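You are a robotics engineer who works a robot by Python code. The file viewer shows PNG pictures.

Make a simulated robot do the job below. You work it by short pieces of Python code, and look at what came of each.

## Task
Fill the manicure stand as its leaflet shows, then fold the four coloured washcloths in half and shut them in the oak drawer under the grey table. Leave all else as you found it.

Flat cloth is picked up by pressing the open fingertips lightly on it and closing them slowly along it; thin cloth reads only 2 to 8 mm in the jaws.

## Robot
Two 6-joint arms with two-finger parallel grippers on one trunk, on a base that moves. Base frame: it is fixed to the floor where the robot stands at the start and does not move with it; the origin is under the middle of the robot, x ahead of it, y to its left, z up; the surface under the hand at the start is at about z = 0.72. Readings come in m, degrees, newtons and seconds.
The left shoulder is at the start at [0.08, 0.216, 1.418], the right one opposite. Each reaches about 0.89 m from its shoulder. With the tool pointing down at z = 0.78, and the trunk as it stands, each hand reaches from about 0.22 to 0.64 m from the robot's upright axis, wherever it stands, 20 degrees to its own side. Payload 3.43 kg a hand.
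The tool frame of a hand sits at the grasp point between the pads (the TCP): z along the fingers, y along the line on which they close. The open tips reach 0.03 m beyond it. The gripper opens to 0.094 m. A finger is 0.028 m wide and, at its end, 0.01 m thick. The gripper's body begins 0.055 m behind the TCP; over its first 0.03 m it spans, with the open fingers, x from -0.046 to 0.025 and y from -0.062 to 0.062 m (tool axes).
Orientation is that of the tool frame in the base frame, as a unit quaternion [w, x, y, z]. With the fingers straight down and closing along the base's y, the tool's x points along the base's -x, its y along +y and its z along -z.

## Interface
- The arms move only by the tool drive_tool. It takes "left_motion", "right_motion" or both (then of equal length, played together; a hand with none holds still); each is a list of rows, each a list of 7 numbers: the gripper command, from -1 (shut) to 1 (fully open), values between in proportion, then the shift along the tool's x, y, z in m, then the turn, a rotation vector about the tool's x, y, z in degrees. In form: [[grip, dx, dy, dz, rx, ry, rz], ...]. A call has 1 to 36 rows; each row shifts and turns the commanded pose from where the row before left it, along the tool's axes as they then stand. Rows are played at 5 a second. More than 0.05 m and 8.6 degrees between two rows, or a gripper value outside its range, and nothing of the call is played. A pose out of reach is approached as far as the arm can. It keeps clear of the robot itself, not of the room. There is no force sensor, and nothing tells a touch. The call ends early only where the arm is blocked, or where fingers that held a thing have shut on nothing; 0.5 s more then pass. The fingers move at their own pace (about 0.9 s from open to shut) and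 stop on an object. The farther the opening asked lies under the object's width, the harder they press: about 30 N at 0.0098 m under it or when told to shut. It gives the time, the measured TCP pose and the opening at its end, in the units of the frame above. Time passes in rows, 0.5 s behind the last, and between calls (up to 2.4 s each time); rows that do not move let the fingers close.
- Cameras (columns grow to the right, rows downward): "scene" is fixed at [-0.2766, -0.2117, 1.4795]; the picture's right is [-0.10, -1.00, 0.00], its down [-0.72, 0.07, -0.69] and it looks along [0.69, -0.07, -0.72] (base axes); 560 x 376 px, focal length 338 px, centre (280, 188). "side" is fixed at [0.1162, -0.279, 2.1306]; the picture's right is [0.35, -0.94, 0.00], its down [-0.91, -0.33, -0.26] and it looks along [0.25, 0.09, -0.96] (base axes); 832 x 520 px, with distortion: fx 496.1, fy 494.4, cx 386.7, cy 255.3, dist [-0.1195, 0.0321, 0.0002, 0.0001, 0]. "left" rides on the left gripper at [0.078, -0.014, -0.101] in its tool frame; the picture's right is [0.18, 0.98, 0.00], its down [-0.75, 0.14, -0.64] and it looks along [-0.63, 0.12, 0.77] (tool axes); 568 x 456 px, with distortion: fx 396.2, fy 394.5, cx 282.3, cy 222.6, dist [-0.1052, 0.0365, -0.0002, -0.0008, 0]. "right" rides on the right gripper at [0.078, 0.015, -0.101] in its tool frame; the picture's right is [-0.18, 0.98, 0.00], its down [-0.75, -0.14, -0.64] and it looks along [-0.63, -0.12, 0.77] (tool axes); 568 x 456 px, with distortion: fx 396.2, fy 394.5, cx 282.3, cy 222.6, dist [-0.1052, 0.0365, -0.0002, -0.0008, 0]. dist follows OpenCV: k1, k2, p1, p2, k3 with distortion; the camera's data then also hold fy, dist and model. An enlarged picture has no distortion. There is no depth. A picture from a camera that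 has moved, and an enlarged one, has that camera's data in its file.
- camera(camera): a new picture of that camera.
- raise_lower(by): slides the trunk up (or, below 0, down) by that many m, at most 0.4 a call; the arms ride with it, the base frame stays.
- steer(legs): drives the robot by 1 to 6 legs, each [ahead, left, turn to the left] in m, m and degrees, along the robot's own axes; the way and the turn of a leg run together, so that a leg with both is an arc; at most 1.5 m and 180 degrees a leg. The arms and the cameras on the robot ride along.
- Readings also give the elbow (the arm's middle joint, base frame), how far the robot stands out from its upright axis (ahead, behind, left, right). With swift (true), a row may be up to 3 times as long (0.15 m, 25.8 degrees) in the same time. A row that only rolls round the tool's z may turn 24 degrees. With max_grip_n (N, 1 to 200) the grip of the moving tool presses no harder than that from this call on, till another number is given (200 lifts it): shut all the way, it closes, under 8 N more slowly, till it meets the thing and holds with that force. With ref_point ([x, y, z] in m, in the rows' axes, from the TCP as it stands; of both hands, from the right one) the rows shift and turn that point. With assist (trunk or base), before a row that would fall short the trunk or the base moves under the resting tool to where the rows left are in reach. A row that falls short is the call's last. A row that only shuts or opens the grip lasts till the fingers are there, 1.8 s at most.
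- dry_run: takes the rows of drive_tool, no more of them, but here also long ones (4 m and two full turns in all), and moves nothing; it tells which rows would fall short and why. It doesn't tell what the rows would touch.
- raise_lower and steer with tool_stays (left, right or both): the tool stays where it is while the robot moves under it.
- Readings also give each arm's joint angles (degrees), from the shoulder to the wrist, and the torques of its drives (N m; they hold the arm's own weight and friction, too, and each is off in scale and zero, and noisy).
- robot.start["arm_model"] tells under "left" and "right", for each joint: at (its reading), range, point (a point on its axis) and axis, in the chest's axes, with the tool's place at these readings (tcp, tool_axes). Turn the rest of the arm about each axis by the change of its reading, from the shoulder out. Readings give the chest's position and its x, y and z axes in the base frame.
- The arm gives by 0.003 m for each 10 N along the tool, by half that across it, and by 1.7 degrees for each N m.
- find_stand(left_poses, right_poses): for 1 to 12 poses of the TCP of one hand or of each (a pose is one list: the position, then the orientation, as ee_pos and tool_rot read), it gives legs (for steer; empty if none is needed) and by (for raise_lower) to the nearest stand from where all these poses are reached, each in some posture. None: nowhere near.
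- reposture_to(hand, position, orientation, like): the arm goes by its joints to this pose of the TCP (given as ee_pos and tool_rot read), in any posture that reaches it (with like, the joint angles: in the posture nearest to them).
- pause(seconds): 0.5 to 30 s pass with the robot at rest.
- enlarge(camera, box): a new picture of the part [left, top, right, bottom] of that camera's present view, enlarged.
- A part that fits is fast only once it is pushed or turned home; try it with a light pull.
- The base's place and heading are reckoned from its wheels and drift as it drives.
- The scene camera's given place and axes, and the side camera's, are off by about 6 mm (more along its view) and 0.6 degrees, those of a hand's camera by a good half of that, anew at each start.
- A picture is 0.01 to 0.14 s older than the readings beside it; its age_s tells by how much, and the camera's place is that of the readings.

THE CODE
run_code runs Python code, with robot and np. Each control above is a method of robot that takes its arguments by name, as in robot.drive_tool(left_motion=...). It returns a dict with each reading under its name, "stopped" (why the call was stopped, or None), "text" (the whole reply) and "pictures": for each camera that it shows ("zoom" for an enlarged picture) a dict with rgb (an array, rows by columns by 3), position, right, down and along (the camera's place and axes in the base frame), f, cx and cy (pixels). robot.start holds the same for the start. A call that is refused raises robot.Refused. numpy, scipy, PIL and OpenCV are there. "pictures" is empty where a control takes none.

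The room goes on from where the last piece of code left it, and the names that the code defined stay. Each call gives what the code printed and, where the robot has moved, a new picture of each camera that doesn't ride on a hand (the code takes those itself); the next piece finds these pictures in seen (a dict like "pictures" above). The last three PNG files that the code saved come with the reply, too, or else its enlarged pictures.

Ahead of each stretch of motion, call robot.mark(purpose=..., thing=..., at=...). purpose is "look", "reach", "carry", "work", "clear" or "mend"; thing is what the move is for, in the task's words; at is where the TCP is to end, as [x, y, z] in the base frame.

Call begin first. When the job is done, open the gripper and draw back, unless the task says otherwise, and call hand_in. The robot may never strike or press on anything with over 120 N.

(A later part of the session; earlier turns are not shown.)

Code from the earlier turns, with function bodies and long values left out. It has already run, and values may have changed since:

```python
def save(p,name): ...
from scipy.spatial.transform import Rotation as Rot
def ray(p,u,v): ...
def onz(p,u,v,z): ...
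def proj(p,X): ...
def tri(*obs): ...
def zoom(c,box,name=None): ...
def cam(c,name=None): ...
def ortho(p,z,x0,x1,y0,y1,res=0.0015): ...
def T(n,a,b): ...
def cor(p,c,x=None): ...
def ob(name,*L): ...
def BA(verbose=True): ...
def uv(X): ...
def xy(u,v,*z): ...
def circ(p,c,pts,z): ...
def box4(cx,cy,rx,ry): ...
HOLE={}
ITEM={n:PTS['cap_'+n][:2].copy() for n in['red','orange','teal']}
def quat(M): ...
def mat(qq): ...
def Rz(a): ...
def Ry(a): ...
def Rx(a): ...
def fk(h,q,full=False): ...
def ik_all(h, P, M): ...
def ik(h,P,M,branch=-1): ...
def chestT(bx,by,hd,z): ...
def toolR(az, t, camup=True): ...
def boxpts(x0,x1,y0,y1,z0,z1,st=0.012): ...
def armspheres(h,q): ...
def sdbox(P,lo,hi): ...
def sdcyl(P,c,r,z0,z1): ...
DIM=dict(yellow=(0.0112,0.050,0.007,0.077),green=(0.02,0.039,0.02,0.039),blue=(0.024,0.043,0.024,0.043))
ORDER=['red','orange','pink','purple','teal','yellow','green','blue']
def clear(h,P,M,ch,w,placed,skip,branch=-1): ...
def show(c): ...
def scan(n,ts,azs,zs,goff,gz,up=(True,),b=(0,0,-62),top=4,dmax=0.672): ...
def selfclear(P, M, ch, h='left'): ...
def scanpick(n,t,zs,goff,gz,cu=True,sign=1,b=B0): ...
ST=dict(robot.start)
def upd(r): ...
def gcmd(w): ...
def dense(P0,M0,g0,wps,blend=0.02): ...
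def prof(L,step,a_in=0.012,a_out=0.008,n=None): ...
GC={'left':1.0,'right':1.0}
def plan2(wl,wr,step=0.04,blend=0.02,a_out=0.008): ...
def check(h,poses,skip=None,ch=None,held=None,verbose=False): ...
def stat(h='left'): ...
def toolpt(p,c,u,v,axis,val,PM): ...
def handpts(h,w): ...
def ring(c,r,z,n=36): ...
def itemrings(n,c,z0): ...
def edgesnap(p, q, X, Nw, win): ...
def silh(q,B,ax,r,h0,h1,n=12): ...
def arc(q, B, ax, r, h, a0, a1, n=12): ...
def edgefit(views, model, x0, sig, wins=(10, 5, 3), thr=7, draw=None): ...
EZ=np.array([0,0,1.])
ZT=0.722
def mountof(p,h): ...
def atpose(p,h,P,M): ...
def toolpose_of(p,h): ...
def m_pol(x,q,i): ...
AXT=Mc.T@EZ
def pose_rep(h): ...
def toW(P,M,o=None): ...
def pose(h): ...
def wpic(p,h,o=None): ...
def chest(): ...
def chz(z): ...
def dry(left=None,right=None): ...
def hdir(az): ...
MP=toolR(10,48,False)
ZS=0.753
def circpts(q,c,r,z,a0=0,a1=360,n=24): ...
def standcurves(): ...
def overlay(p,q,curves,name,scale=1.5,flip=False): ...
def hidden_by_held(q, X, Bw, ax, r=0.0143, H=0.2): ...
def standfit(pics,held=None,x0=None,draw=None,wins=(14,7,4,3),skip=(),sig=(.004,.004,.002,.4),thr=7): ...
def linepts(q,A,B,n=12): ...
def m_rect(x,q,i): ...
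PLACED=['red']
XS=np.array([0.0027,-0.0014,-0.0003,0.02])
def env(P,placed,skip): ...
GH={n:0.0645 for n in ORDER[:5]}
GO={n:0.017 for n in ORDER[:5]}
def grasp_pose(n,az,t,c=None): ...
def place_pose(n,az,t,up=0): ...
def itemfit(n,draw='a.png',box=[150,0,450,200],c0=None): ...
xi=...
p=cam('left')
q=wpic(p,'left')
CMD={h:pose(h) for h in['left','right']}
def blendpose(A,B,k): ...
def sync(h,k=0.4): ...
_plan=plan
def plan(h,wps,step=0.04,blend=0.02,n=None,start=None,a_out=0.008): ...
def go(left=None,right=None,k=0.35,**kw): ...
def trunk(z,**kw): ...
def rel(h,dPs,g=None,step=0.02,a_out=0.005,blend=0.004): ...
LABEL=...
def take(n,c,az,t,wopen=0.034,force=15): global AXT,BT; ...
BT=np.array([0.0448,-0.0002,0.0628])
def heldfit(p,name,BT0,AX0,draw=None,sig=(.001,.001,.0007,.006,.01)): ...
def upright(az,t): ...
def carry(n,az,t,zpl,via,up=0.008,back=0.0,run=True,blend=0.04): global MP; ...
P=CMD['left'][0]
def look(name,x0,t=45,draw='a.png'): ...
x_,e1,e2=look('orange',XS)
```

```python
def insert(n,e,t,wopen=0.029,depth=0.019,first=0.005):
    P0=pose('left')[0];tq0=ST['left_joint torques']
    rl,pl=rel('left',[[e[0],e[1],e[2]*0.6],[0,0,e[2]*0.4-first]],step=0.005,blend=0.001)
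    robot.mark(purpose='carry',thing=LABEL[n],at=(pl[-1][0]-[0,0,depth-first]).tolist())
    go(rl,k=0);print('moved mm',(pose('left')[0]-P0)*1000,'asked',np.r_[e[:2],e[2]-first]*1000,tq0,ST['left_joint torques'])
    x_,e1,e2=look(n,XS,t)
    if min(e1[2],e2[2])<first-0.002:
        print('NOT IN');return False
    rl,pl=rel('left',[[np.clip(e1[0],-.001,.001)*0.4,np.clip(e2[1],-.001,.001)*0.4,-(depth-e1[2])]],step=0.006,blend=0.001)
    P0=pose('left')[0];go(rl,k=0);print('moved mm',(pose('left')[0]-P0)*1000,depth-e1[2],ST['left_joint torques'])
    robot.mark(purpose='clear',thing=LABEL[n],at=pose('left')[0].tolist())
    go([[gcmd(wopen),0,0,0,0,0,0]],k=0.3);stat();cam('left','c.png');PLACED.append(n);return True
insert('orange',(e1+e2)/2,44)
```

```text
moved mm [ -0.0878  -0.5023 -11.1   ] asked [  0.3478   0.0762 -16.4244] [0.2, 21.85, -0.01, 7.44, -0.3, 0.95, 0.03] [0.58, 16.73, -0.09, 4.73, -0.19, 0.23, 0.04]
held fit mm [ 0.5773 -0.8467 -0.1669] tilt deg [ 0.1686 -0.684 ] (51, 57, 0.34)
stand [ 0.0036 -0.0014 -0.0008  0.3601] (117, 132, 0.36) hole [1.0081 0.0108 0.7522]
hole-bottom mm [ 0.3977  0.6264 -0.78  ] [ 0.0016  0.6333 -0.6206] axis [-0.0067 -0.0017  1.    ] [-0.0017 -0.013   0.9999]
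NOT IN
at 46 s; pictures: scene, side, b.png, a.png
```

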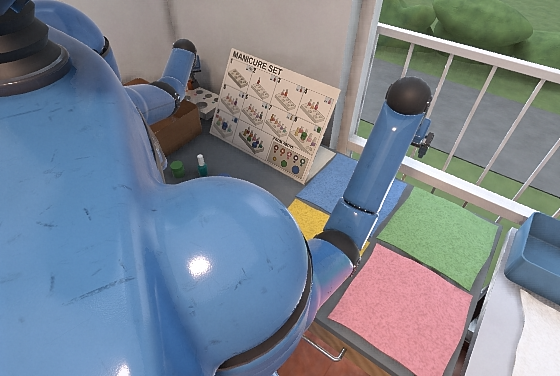

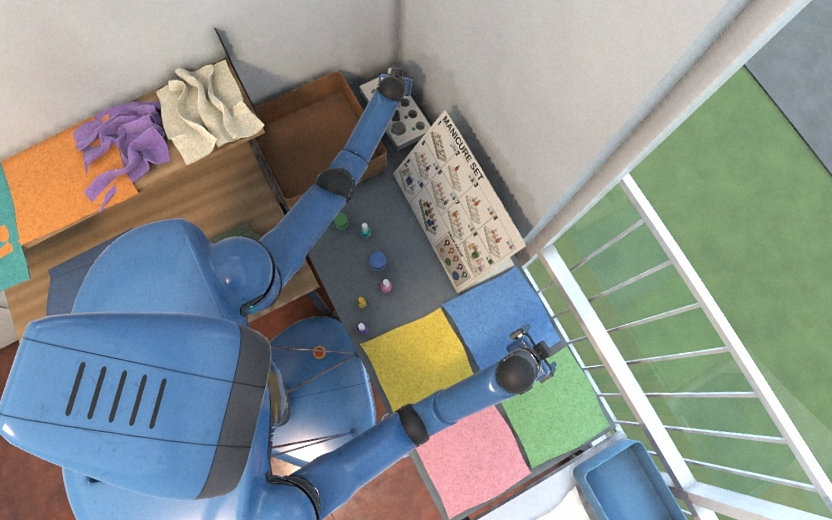

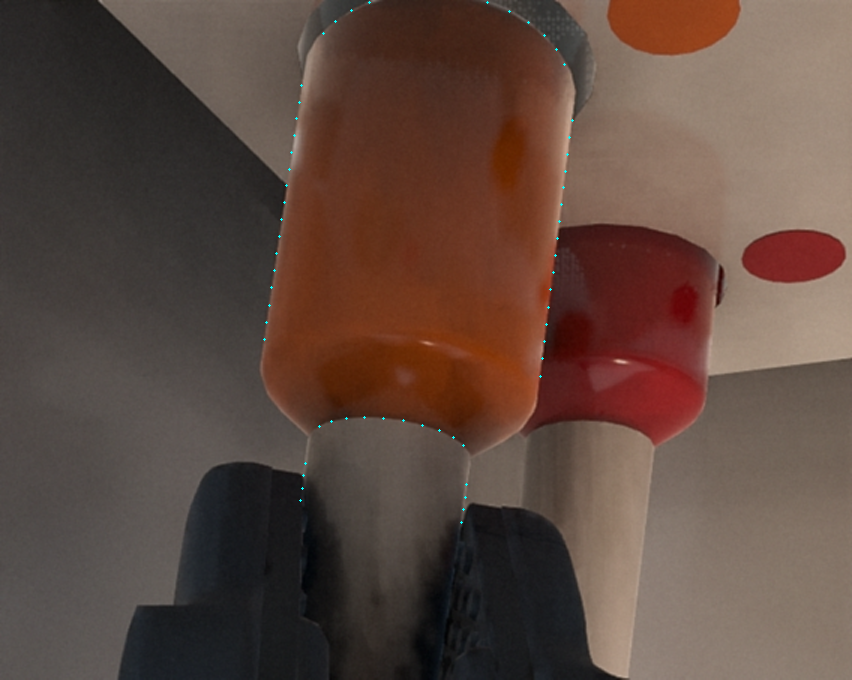

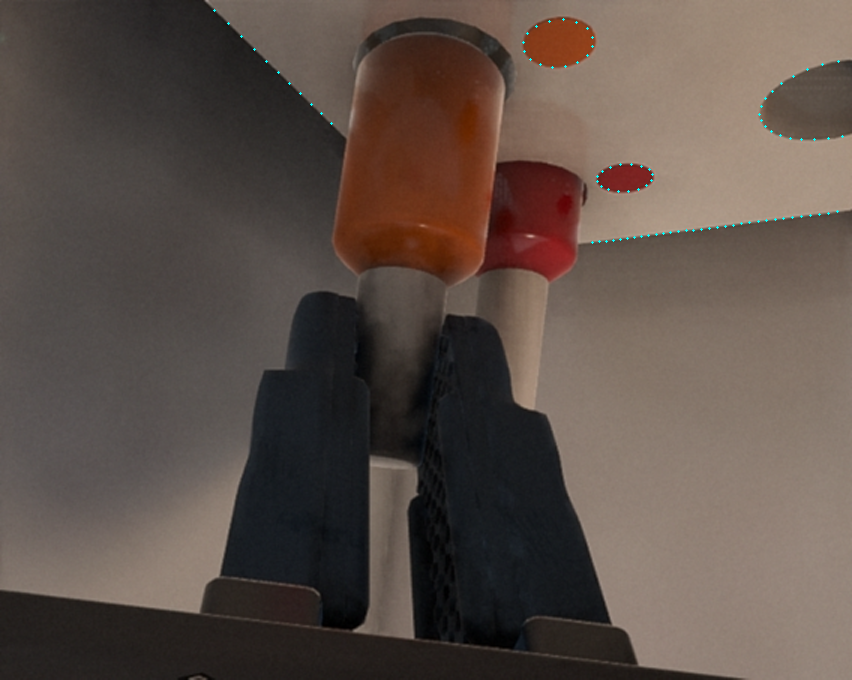

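```python
f=hdir(10);l=hdir(100)
P0=pose('left')[0]
rl,pl=rel('left',[[0,0,0.0058],-0.0014*f+0.0008*l],step=0.004,blend=0.0)
P,M=CMD['left']
def rowsfrom(h,dPs,g=None):
    M=CMD[h][1];g=GC[h] if g is None else g;return [[g,*map(float,M.T@np.asarray(d,float)),0,0,0] for d in dPs]
rows=rowsfrom('left',[[0,0,0.006],-0.0014*f+0.0008*l,[0,0,0],[0,0,-0.003],[0,0,-0.003]])
robot.mark(purpose='mend',thing=LABEL['orange'],at=(P0-[0,0,0.005]).tolist())
go(rows,k=0);print((pose('left')[0]-P0)*1000,ST['left_joint torques'])
x_,e1,e2=look('orange',XS,44)
```

```text
[-1.3215  0.8681 -6.5   ] [1.48, 22.45, -0.19, 7.52, -0.39, 1.1, -0.02]
held fit mm [ 0.4249 -0.8511 -0.1116] tilt deg [-0.0399 -0.6034] (44, 48, 0.25)
stand [ 0.0028 -0.0017 -0.0005  0.1474] (132, 147, 0.4) hole [1.0073 0.0103 0.7525]
hole-bottom mm [ 1.7047 -0.5484  6.1329] [ 1.2122 -0.4619  6.242 ] axis [0.0024 0.0001 1.    ] [ 0.0035 -0.0104  0.9999]
at 47 s; pictures: scene, side, b.png, a.png
```

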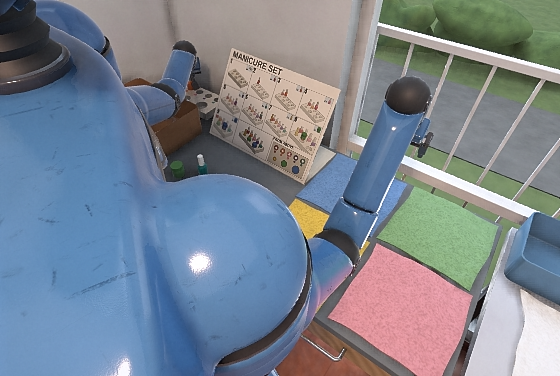

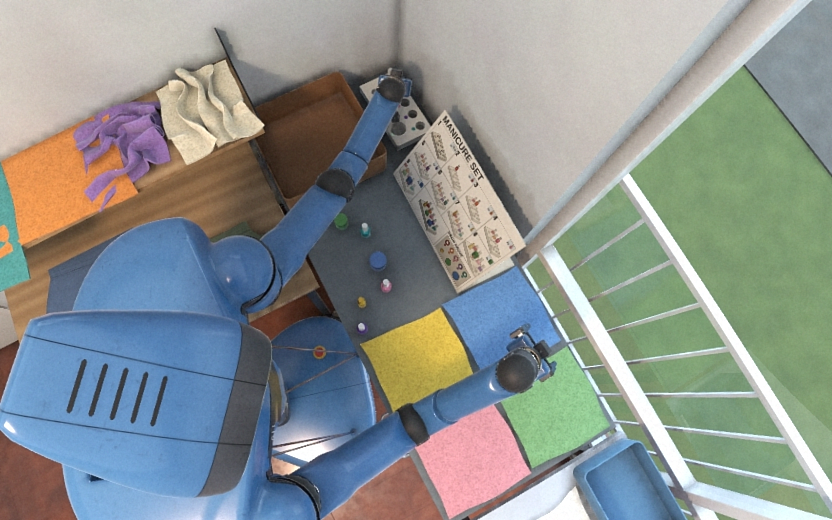

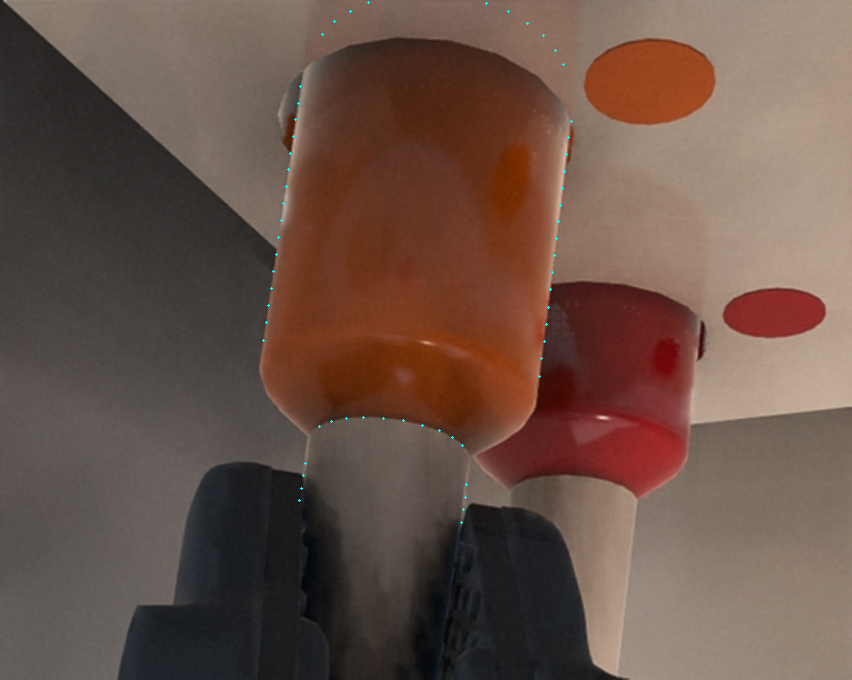

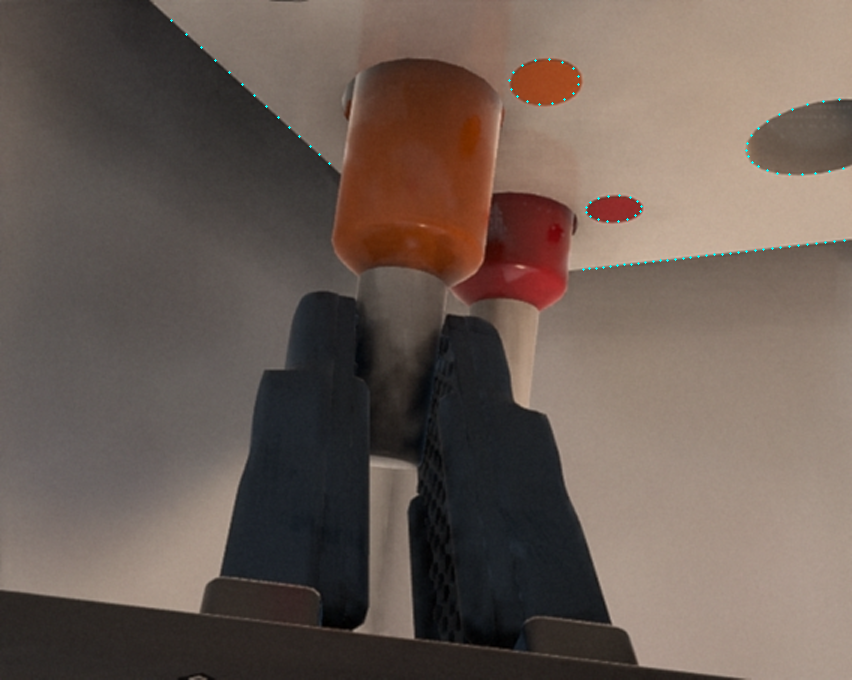

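```python
def seat(n,dP,wopen=0.029):
    rl,pl=rel('left',[dP],step=0.006,blend=0.001)
    robot.mark(purpose='carry',thing=LABEL[n],at=pl[-1][0].tolist())
    P0=pose('left')[0];go(rl,k=0);mv=pose('left')[0]-P0;print('moved mm',mv*1000,'asked',np.array(dP)*1000,ST['left_joint torques'])
    if mv[2]>dP[2]+0.004: print('SHORT');return False
    robot.mark(purpose='clear',thing=LABEL[n],at=pose('left')[0].tolist())
    go([[gcmd(wopen),0,0,0,0,0,0]],k=0.3);stat();cam('left','c.png');PLACED.append(n);return True
seat('orange',0.0005*f-0.0007*l+[0,0,-0.0128])
x_,e1,e2=look('orange',XS,44)
```

```text
moved mm [  0.8119  -0.4804 -12.1   ] asked [  0.614   -0.6025 -12.8   ] [0.23, 21.48, -0.28, 7.68, -0.27, 0.85, -0.1]
left P [0.9957 0.008  0.81  ] uv [0.7346 0.6722 0.81  ] tilt 43.85 az 10.21 ylevel 0.41 w 0.0296 q [51.7, 55.1, 0.0, 36.3, -14.8, -49.8, 21.0] chest [-0.0017, -0.0031, 1.1643] base [-0.0023, -0.0022, -58.6] t 49.2
held fit mm [0.5552 0.4312 0.0721] tilt deg [-0.0219  0.4449] (34, 43, 0.36)
stand [ 0.0027 -0.0015 -0.0004  0.1116] (164, 181, 0.4) hole [1.0073 0.0104 0.7526]
hole-bottom mm [ 0.5732  0.026  18.9764] [-0.01   -0.0076 18.9037] axis [ 0.0025 -0.0014  1.    ] [0.0007 0.0061 1.    ]
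at 49 s; pictures: scene, side, c.png, b.png, a.png
```

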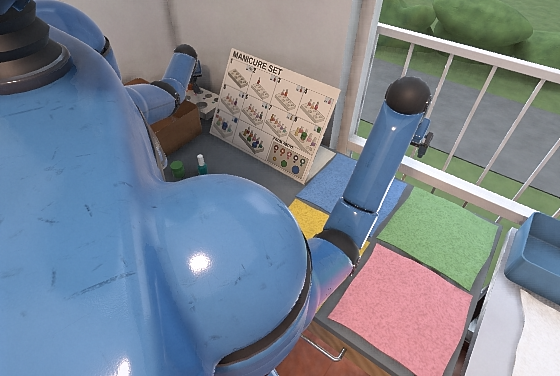

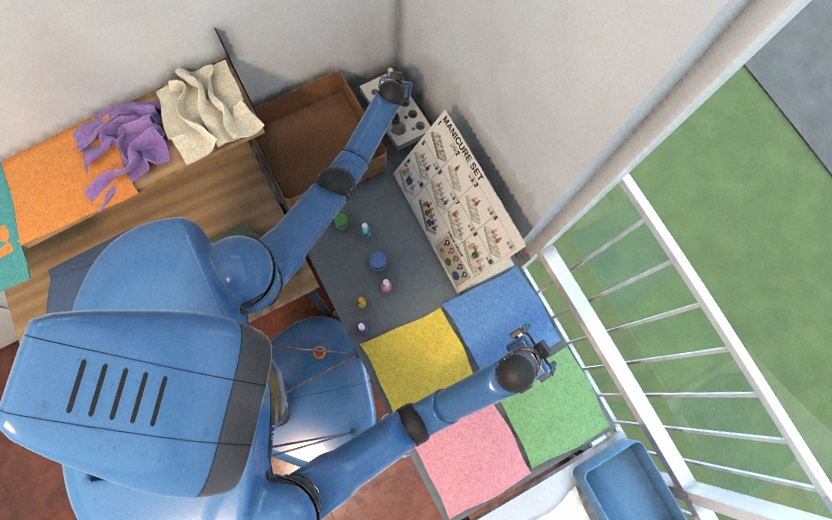

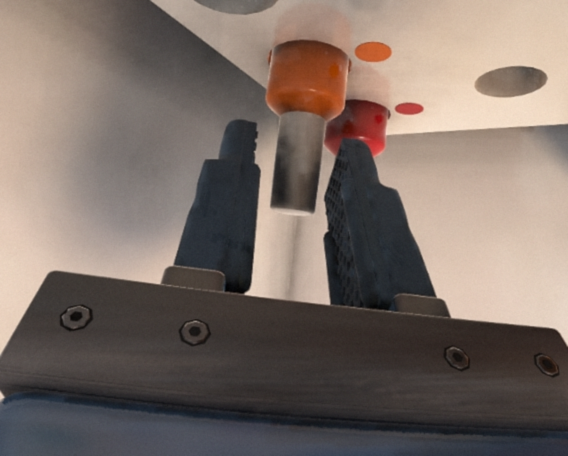

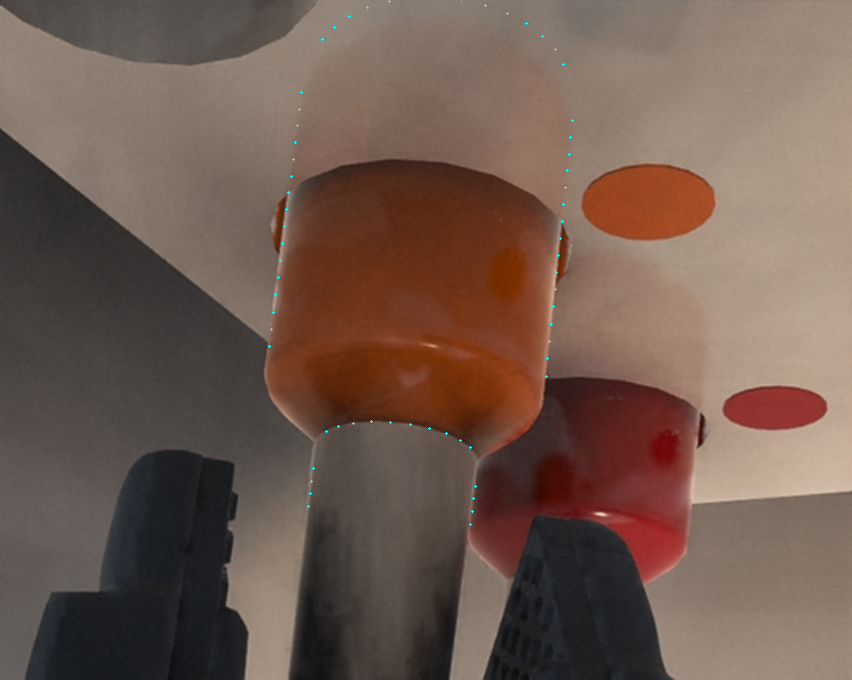

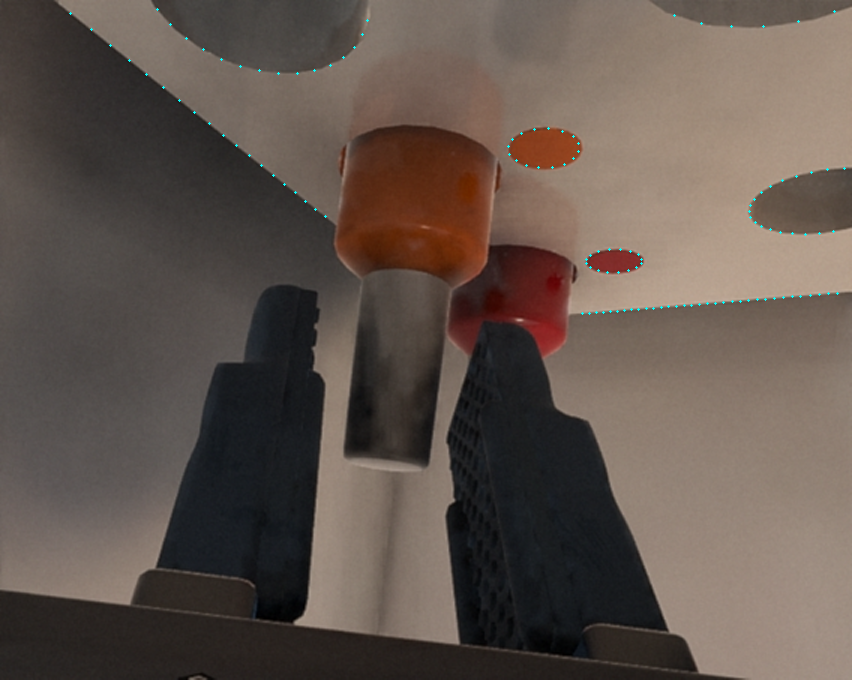

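```python
XS=np.array([0.0028,-0.0015,-0.0004,0.1])
dI=zoom('side',[325,205,415,345],'a.png')
GH['yellow']=0.0675;GO['yellow']=0.019
def options(n,t,zs,azs):
    for z in zs:
        for az in azs:
            c=clear('left',*grasp_pose(n,az,t),chz(z),2*DIM[n][2]+0.024,PLACED,n)
            if c and c['jm']>5: print(n,t,z,az,show(c))
def popt(n,ts,zs,azs):
    for t in ts:
      for z in zs:
        for az in azs:
            c=clear('left',*place_pose(n,az,t),chz(z),2*DIM[n][2]+0.012,PLACED,n)
            if c and c['D']<0.673: print('place',n,t,z,az,show(c))
options('pink',40,[1.24,1.27],[-70,-50,-30,-20,-10,0]);popt('pink',[36,40,44],[1.2,1.22,1.24],[0,8])
```

```text
pink 40 1.24 -70 q=[ 22. -33.   0. 137.  23. -71. -36.] D=0.320 hand 0.020 blue arm 0.059 yellow jm 10
pink 40 1.24 -50 q=[  3. -36.   0. 138.  -3. -63.   5.] D=0.315 hand 0.019 blue arm 0.050 yellow jm 9
pink 40 1.24 -30 q=[-15. -32.   0. 136. -27. -74.  43.] D=0.324 hand 0.015 purple arm 0.049 yellow jm 11
pink 40 1.24 -20 q=[-21. -28.   0. 135. -33. -83.  55.] D=0.333 hand 0.007 purple arm 0.050 yellow jm 12
pink 40 1.24 -10 q=[-24. -24.   0. 132. -38. -92.  64.] D=0.346 hand 0.005 purple arm 0.053 yellow jm 15
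pink 40 1.24 0 q=[ -25.  -20.    0.  129.  -40. -100.   72.] D=0.360 hand 0.015 purple arm 0.059 yellow jm 15
pink 40 1.27 -70 q=[ 22. -34.   0. 132.  24. -66. -38.] D=0.347 hand 0.020 blue arm 0.059 yellow jm 15
pink 40 1.27 -50 q=[  3. -36.   0. 133.  -3. -57.   5.] D=0.342 hand 0.019 blue arm 0.050 yellow jm 14
pink 40 1.27 -30 q=[-15. -32.   0. 131. -28. -69.  45.] D=0.350 hand 0.015 purple arm 0.049 yellow jm 16
pink 40 1.27 -20 q=[-21. -29.   0. 130. -34. -79.  58.] D=0.359 hand 0.007 purple arm 0.050 yellow jm 17
pink 40 1.27 -10 q=[-24. -25.   0. 127. -38. -88.  68.] D=0.371 hand 0.005 purple arm 0.053 yellow jm 20
pink 40 1.27 0 q=[-25. -21.   0. 125. -40. -96.  76.] D=0.384 hand 0.015 purple arm 0.059 yellow jm 19
place pink 36 1.2 0 q=[ 51.  52.   0.  39.  -5. -56.   8.] D=0.666 hand 0.007 orange arm 0.071 tub jm 37
place pink 36 1.2 8 q=[ 49.  54.   0.  37. -11. -56.  20.] D=0.669 hand 0.009 orange arm 0.067 wall jm 35
place pink 36 1.22 0 q=[ 51.  53.   0.  33.  -5. -51.   8.] D=0.673 hand 0.007 orange arm 0.071 tub jm 31
place pink 40 1.2 0 q=[ 51.  49.   0.  45.  -5. -53.   8.] D=0.658 hand 0.007 orange arm 0.063 tub jm 43
place pink 40 1.2 8 q=[ 49.  50.   0.  42. -13. -54.  20.] D=0.661 hand 0.009 orange arm 0.065 leaflet jm 40
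place pink 40 1.22 0 q=[ 51.  49.   0.  40.  -6. -49.   9.] D=0.665 hand 0.007 orange arm 0.063 tub jm 38
place pink 40 1.22 8 q=[ 49.  51.   0.  37. -14. -50.  22.] D=0.669 hand 0.009 orange arm 0.065 leaflet jm 35
place pink 40 1.24 0 q=[ 51.  51.   0.  33.  -6. -44.   9.] D=0.673 hand 0.007 orange arm 0.063 tub jm 31
place pink 44 1.2 0 q=[ 51.  46.   0.  48.  -6. -50.   9.] D=0.651 hand 0.005 tub arm 0.055 tub jm 46
place pink 44 1.2 8 q=[ 49.  47.   0.  46. -15. -51.  22.] D=0.655 hand 0.009 orange arm 0.060 leaflet jm 44
place pink 44 1.22 0 q=[ 51.  46.   0.  44.  -6. -46.   9.] D=0.658 hand 0.005 tub arm 0.055 tub jm 42
place pink 44 1.22 8 q=[ 49.  47.   0.  41. -16. -47.  23.] D=0.662 hand 0.009 orange arm 0.060 leaflet jm 39
place pink 44 1.24 0 q=[ 51.  47.   0.  38.  -7. -42.  10.] D=0.667 hand 0.005 tub arm 0.055 tub jm 36
place pink 44 1.24 8 q=[ 49.  49.   0.  35. -17. -42.  25.] D=0.671 hand 0.009 orange arm 0.060 leaflet jm 33
at 49 s; pictures: a.png
```

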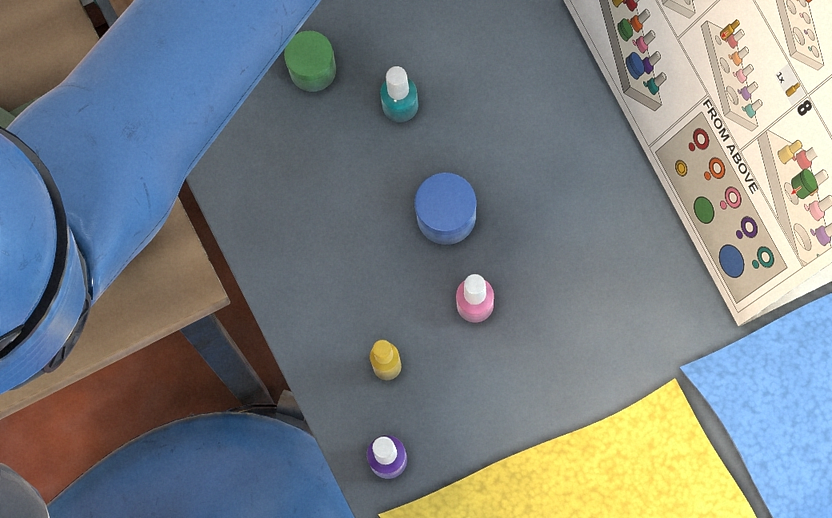

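```python
qI=cor(dI,'side')
for n,(u,v),z in [('pink',(474,281),0.7965),('purple',(384,447),0.7965),('yellow',(382.5,348),0.7995),('teal',(396,74),0.7965)]:
    c=onz(qI,u,v,z)[:2];print(n,c,ITEM[n]);
    if n in('pink','purple'): ITEM[n]=(ITEM[n]+c)/2
def fetch(n,az,t,zp,via,run=True,wopen=0.044,back=0.05,over=0.06,blend=0.04):
    P,M=CMD['left'];dz=zp-chest()[0][2]
    if abs(dz)<0.01: dz=0
    Pg,Mg=grasp_pose(n,az,t);Ppre=Pg-back*Mg[:,2]
    W=[(np.array(v[0],float),toolR(v[1],v[2],False),GC['left'] if i==0 and not dz else gcmd(wopen)) for i,v in enumerate(via)]+([(Ppre+[0,0,over],Mg,gcmd(wopen))] if over else [])+[(Ppre,Mg,gcmd(wopen))]
    rl,pl=plan('left',W,start=(P+[0,0,dz],M),blend=blend);check('left',pl,None,chz(zp))
    if not run: return
    if dz:
        robot.mark(purpose='clear',thing=LABEL[PLACED[-1]],at=(P+[0,0,dz]).tolist());trunk(zp)
    rl,pl=plan('left',W,blend=blend)
    if dry(rl):
        robot.mark(purpose='reach',thing=LABEL[n],at=Ppre.tolist());go(rl);stat();print(Ppre)
        return itemfit(n,box=[150,0,450,240] if t>28 else [130,30,470,300])
via=[((0.93,0.005,0.93),5,42),((0.62,-0.08,0.94),-20,42)]
fetch('pink',-58,42,1.245,via,run=False)
```

```text
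pink [ 0.3952 -0.174 ] [ 0.3932 -0.1754]
purple [ 0.2559 -0.1556] [ 0.2561 -0.1549]
yellow [ 0.3234 -0.1285] [ 0.3232 -0.1273]
teal [ 0.5276 -0.0604] [ 0.5272 -0.0608]
left 22 rows {'hand': (0.03, 'wall', 0), 'arm': (0.076, 'bench', 11), 'jm': (-8, 16), 'held': (9,)} Dmax 0.660 end q [ 16. -43.   0. 146.  13. -63. -19.]
at 49 s; pictures: none, as the robot has not moved
```

```python
via=[((0.93,0.005,0.96),5,40),((0.62,-0.08,0.94),-25,40)]
for az in[-35,-60,-75]:
    fetch('pink',az,40,1.305,via,run=False,over=0.04,back=0.045)
```

```text
left 22 rows {'hand': (0.026, 'pink', 21), 'arm': (0.081, 'wall', 0), 'jm': (5, 16), 'held': (9,)} Dmax 0.661 end q [-18. -38.   0. 134. -27. -66.  45.]
left 22 rows {'hand': (0.026, 'pink', 21), 'arm': (0.081, 'wall', 0), 'jm': (5, 16), 'held': (9,)} Dmax 0.661 end q [ 18. -41.   0. 135.  16. -57. -25.]
left 22 rows {'hand': (0.026, 'pink', 21), 'arm': (0.081, 'wall', 0), 'jm': (7, 16), 'held': (9,)} Dmax 0.661 end q [ 34. -36.   0. 133.  32. -73. -55.]
at 49 s; pictures: none, as the robot has not moved
```

```python
via=[((0.90,0.0,0.97),5,38),((0.62,-0.09,0.93),-22,38)]
xi=fetch('pink',-38,38,1.31,via,over=0.035,back=0.045);cam('left','b.png')
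```

```text
left 22 rows {'hand': (0.026, 'pink', 21), 'arm': (0.08, 'wall', 0), 'jm': (7, 17), 'held': (9,)} Dmax 0.661 end q [-13. -38.   0. 134. -22. -64.  36.]
DRY: left hand would fall short: row 14, 15, 16, 17, 18, 19, 20, 21, 22 (row 14: the arm would meet the robot's body; short by 0.006 m and 0.0 degrees; another posture of the arm reaches the last pose; with assist the robot looks for a place from which the rows are in reach)
at 52 s; pictures: scene, side, b.png
```

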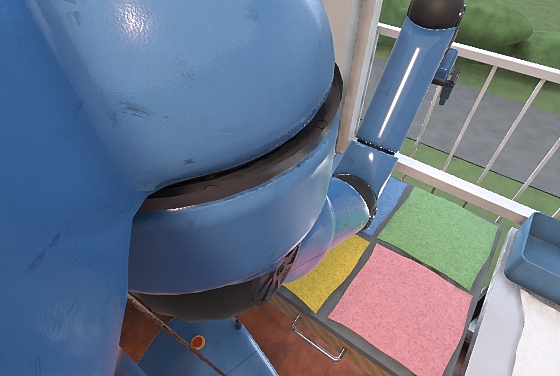

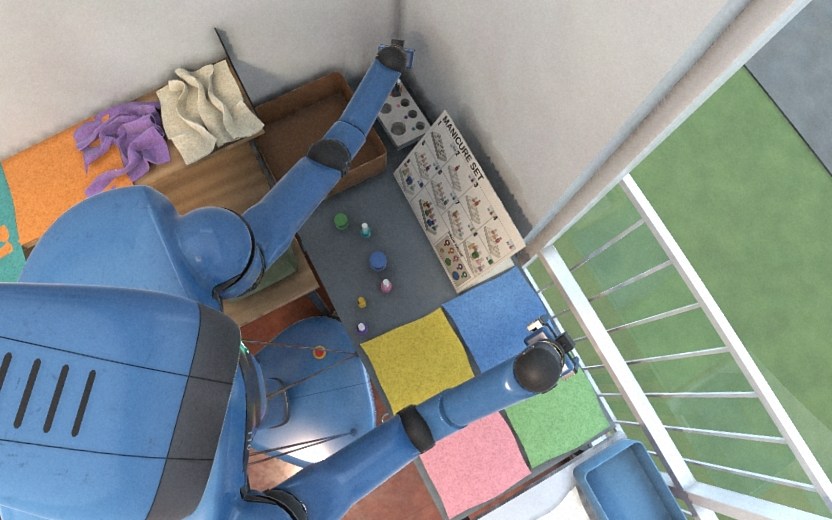

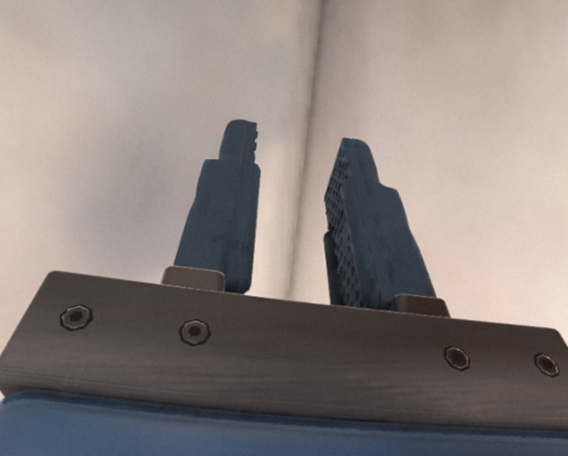

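```python
import re
def jpath(q0,q1,n=6):
    o,Rc=chest();out=[]
    for s_ in np.linspace(0,1,n+1)[1:]:
        P,M=fk('left',np.array(q0)+(np.array(q1)-np.array(q0))*s_);out.append((o+Rc@P,Rc@M,GC['left']))
    return out
def qof(P,M,h='left',ch=None):
    o,Rc=ch or chest();return ik(h,Rc.T@(P-o),Rc.T@M)[0]
def longrows(h,poses):
    Pp,Mp=CMD[h];rows=[]
    for P,M,g in poses:
        rows.append([g,*map(float,Mp.T@(P-Pp)),*map(float,Rot.from_matrix(Mp.T@M).as_rotvec(degrees=True))]);Pp,Mp=P,M
    return rows
q0=qof(*CMD['left'])
for j1 in[-40,-25,-10,0,10,20,35,50,60]:
    qa=[j1,5,0,110,0,-70,0];A=jpath(q0,qa,8);Bq=[[j1,j2,0,130,0,-70,0] for j2 in range(-5,-56,-3)]
    B=[jpath(q,q,1)[0] for q in Bq]
    t=robot.dry_run(left_motion=longrows('left',A+B))['text'];m=re.search(r'\(row (\d+): ([^;]*)',t)
    print(j1,(Bq[int(m.group(1))-9][1] if int(m.group(1))>8 else 'early',m.group(2)) if m else 'ok')
```

```text
-40 (-5, 'the arm would meet the other arm')
-25 ok
-10 ok
0 ok
10 (-53, "the arm would meet the robot's body")
20 (-26, "the arm would meet the robot's body")
35 (-17, "the arm would meet the robot's body")
50 (-14, "the arm would meet the robot's body")
60 (-14, "the arm would meet the robot's body")
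at 52 s; pictures: scene, side
```

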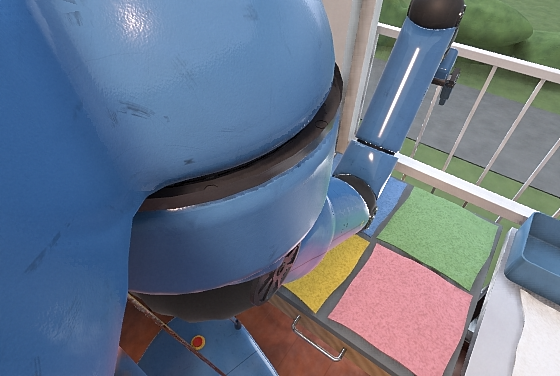

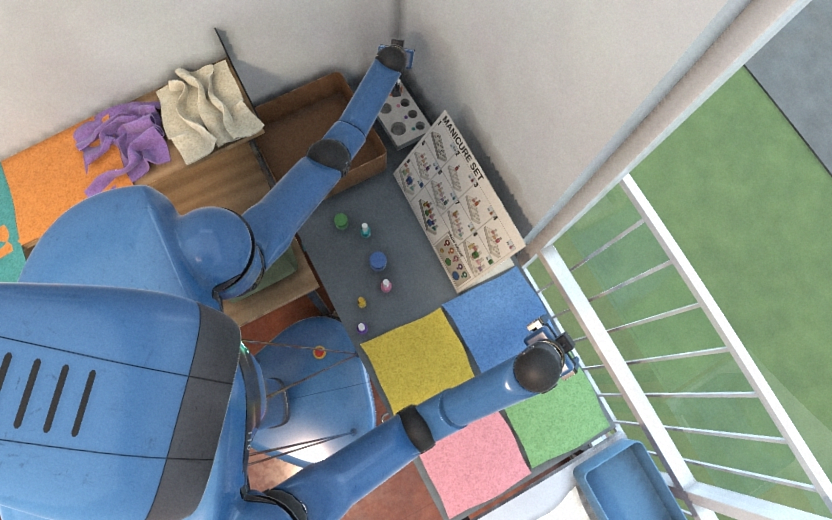

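```python
_check=check
def check(h,poses,skip=None,ch=None,held=None,verbose=False):
    _check(h,poses,skip,ch,held,verbose)
    try:
        Q=np.radians([qof(P,M,h,ch) for P,M,g in poses]);m=0.058-0.36*np.maximum(-np.sin(Q[:,1]),0)*np.sin(Q[:,0]);print('   chest margin %.3f row %d'%(m.min(),m.argmin()))
    except Exception as e: pass
via=[((0.85,-0.01,0.96),0,38),((0.60,-0.17,0.92),-25,38)]
fetch('pink',-38,38,1.31,via,over=0.03,back=0.045,run=False)
xi=fetch('pink',-38,38,1.31,via,over=0.03,back=0.045);cam('left','b.png')
```

```text
left 22 rows {'hand': (0.026, 'pink', 21), 'arm': (0.08, 'wall', 0), 'jm': (8, 17), 'held': (9,)} Dmax 0.661 end q [-13. -38.   0. 134. -21. -64.  36.]
   chest margin 0.025 row 14
left 22 rows {'hand': (0.026, 'pink', 21), 'arm': (0.08, 'wall', 0), 'jm': (8, 17), 'held': (9,)} Dmax 0.661 end q [-13. -38.   0. 134. -21. -64.  36.]
   chest margin 0.025 row 14
left P [ 0.3639 -0.1496  0.8351] uv [0.3705 0.1323 0.8351] tilt 37.87 az -38.31 ylevel -0.10 w 0.0425 q [-12.4, -38.4, 0.0, 133.9, -21.0, -63.6, 35.5] chest [-0.002, -0.003, 1.3101] base [-0.0023, -0.0022, -58.6] t 56.5
[ 0.3641 -0.1512  0.8354]
pink at [ 0.3928 -0.1765  0.0001] shift mm [-1.3546 -1.8211] (58, 58, 0.62)
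at 56 s; pictures: scene, side, a.png, b.png
```

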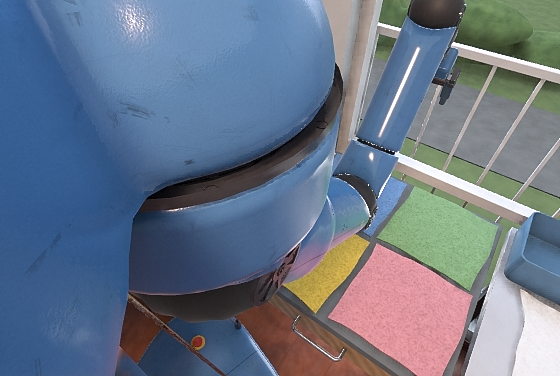

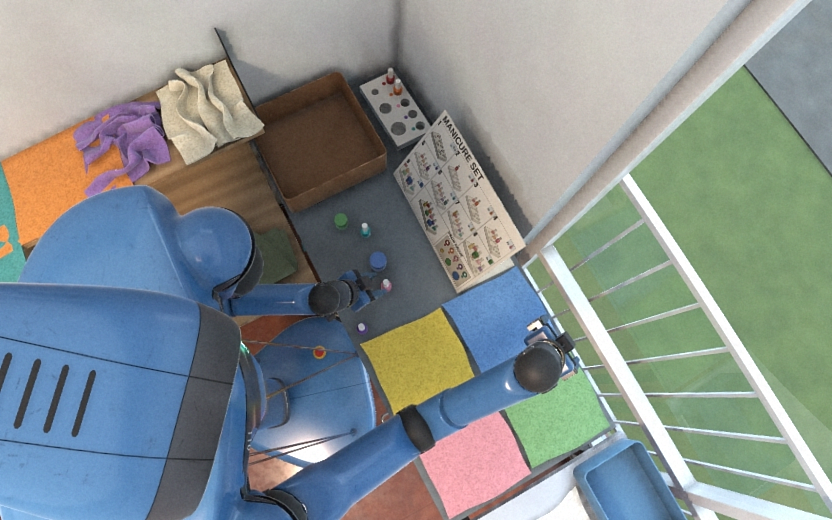

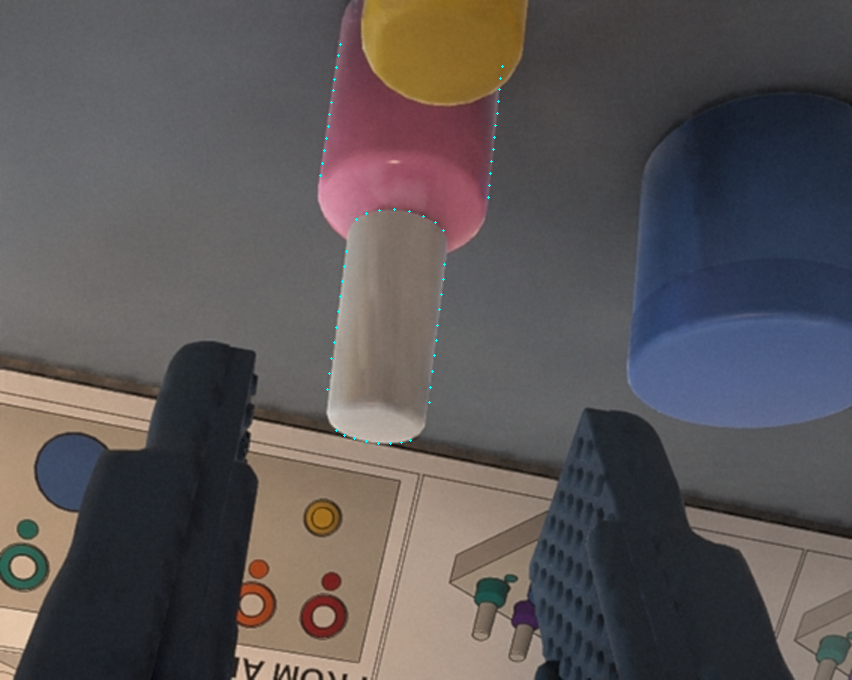

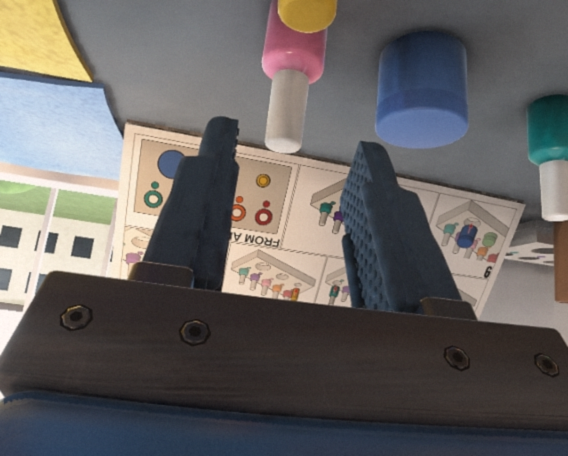

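```python
def take(n,c,az,t,wopen=0.034,force=15,refit=True):
    global BT,AXT
    Pg,Mg=grasp_pose(n,az,t,c[:2])
    rl,pl=plan('left',[(Pg,Mg,gcmd(wopen))],step=0.02,a_out=0.005);check('left',pl,n)
    robot.mark(purpose='reach',thing=LABEL[n],at=Pg.tolist())
    go(rl);stat();print(Pg);xi=c
    if refit: xi=itemfit(n,'a.png',[170,int(max(0,(38-t)*4)),450,int(max(0,(38-t)*4))+225],c[:2])
    P1,M1=pose('left')
    go([[-1,0,0,0,0,0,0]],max_grip_n=force);print('grip',ST['left_grip_width'])
    Pc,Mc=blendpose(CMD['left'],(P1,M1),0.5)
    BT=Mc.T@(np.r_[xi[:2],ZT+xi[2]]-Pc);AXT=Mc.T@EZ;AXT[1]=0;AXT/=np.linalg.norm(AXT);print('BT',BT,AXT);BT[1]=-0.0005
    cam('left','b.png')
take('pink',xi,-38,38,refit=False)
P=CMD['left'][0]
via=[(P+[0.012,-0.012,0.075],-38),((0.60,-0.17,0.93),-25),((0.80,-0.02,0.97),0)]
carry('pink',6,38,1.21,via,run=False,up=0.005)
```

```text
left 5 rows {'hand': (0.024, 'blue', 3), 'arm': (0.052, 'yellow', 4), 'jm': (15, 0), 'held': (9,)} Dmax 0.380 end q [ -8. -33.   0. 125. -19. -59.  32.]
   chest margin 0.086 row 4
left P [ 0.3843 -0.1692  0.8008] uv [0.3988 0.1314 0.8008] tilt 38.43 az -38.18 ylevel 0.17 w 0.0343 q [-8.2, -33.6, 0.0, 125.6, -19.7, -58.4, 32.6] chest [-0.0021, -0.0031, 1.3101] base [-0.0023, -0.0022, -58.6] t 57.9
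[ 0.3846 -0.1701  0.7999]
grip 0.0156
BT [ 0.0399 -0.0005  0.0683] [-0.6199  0.     -0.7847]
left 22 rows {'hand': (0.024, 'wall', 21), 'arm': (0.061, 'yellow', 0), 'jm': (10, 3), 'held': (0.038, 'blue', 2)} Dmax 0.658 end q [ 50.  50.   0.  44. -10. -58.  16.]
   chest margin 0.031 row 5
left 1 rows {'hand': (0.018, 'orange', 0), 'arm': (0.072, 'wall', 0), 'jm': (42, 0), 'held': (0.019, 'orange', 0)} Dmax 0.658 end q [ 50.  50.   0.  44. -10. -58.  16.]
   chest margin 0.058 row 0
end q=[ 50.  51.   0.  39. -11. -53.  17.] D=0.666 hand 0.009 orange arm 0.070 tub jm 37
at 59 s; pictures: scene, side, b.png
```

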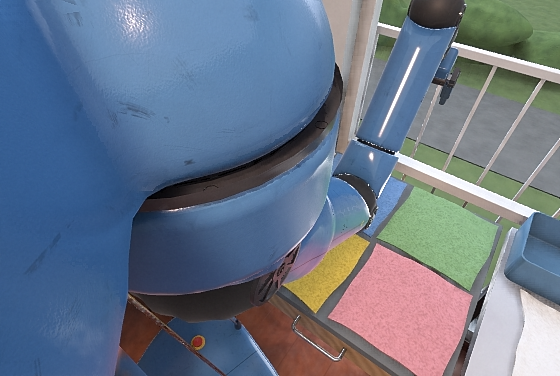

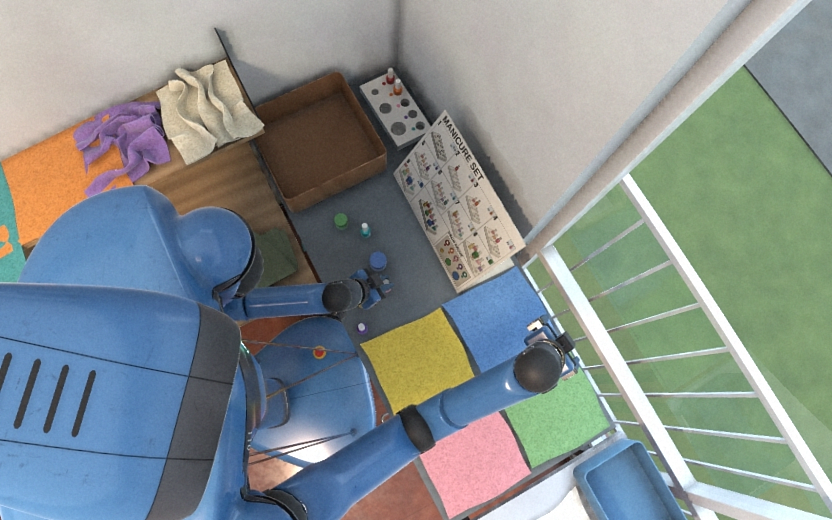

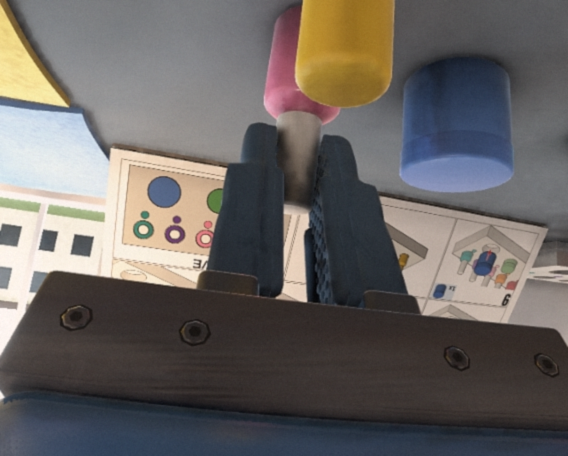

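```python
via=[(P+[0.005,-0.005,0.08],-38),((0.60,-0.17,0.93),-25),((0.80,-0.02,0.97),0)]
carry('pink',6,38,1.21,via,up=0.005)
def look(name,x0,t=45,draw='a.png'):
    y0=int(np.clip((38-t)*6.5-15,0,200))
    p1=zoom('left',[100,0,520,60] if t>34 else [60,0,560,400]);p2=zoom('left',[195,0,425,60] if y0==0 else [195,y0,425,y0+184])
    b,a=heldfit(p2,name,BT,AXT,'b.png',sig=(.0012,.001,.0007,.006,.003))
    x_,inf,hole=standfit([p1,p2],(BT,AXT,DIM[name][0]),x0=x0,draw=draw,sig=(.003,.003,.002,.1),wins=(12,6,3))
    Pc,Mc=toW(*toolpose_of(p2,'left'));H=hole(name);print('stand',x_,inf,'hole',H)
    f=np.cross(Mc[:,1],EZ);f/=np.linalg.norm(f);F=np.stack([f,np.cross(EZ,f),EZ])
    print('hole-bottom mm (fore,left,up)',F@(H-Pc-Mc@BT)*1000,F@(H-Pc-Mc@b)*1000,'axis',Mc@AXT,Mc@a);look.F=F;look.p=p2
    return x_,H-Pc-Mc@BT,H-Pc-Mc@b
x_,e1,e2=look('pink',XS,38)
```

```text
left 22 rows {'hand': (0.024, 'wall', 21), 'arm': (0.061, 'yellow', 0), 'jm': (9, 3), 'held': (0.038, 'blue', 1)} Dmax 0.658 end q [ 50.  50.   0.  44. -10. -58.  16.]
   chest margin 0.030 row 5
left 1 rows {'hand': (0.018, 'orange', 0), 'arm': (0.072, 'wall', 0), 'jm': (42, 0), 'held': (0.019, 'orange', 0)} Dmax 0.658 end q [ 50.  50.   0.  44. -10. -58.  16.]
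   chest margin 0.058 row 0
end q=[ 50.  51.   0.  39. -11. -53.  17.] D=0.666 hand 0.009 orange arm 0.070 tub jm 37
left P [ 0.9642 -0.0258  0.836 ] uv [0.7339 0.626  0.836 ] tilt 38.32 az 5.89 ylevel 0.02 w 0.0156 q [49.6, 50.1, 0.0, 44.8, -9.9, -57.8, 16.1] chest [-0.0023, -0.0029, 1.2103] base [-0.0023, -0.0022, -58.6] t 66.0
[ 0.9653 -0.0267  0.8363]
held fit mm [-0.5463 -0.2242  0.7905] tilt deg [-0.0174 -0.1466] (57, 59, 0.38)
stand [ 0.0024 -0.0016 -0.0004  0.0979] (145, 163, 0.39) hole [ 0.9759 -0.0261  0.7526]
hole-bottom mm (fore,left,up) [ 0.5954 -0.811  -5.1187] [ 1.12   -0.7525 -5.9109] axis [0.0026 0.0012 1.    ] [ 0.0025 -0.0014  1.    ]
at 66 s; pictures: scene, side, b.png, a.png
```

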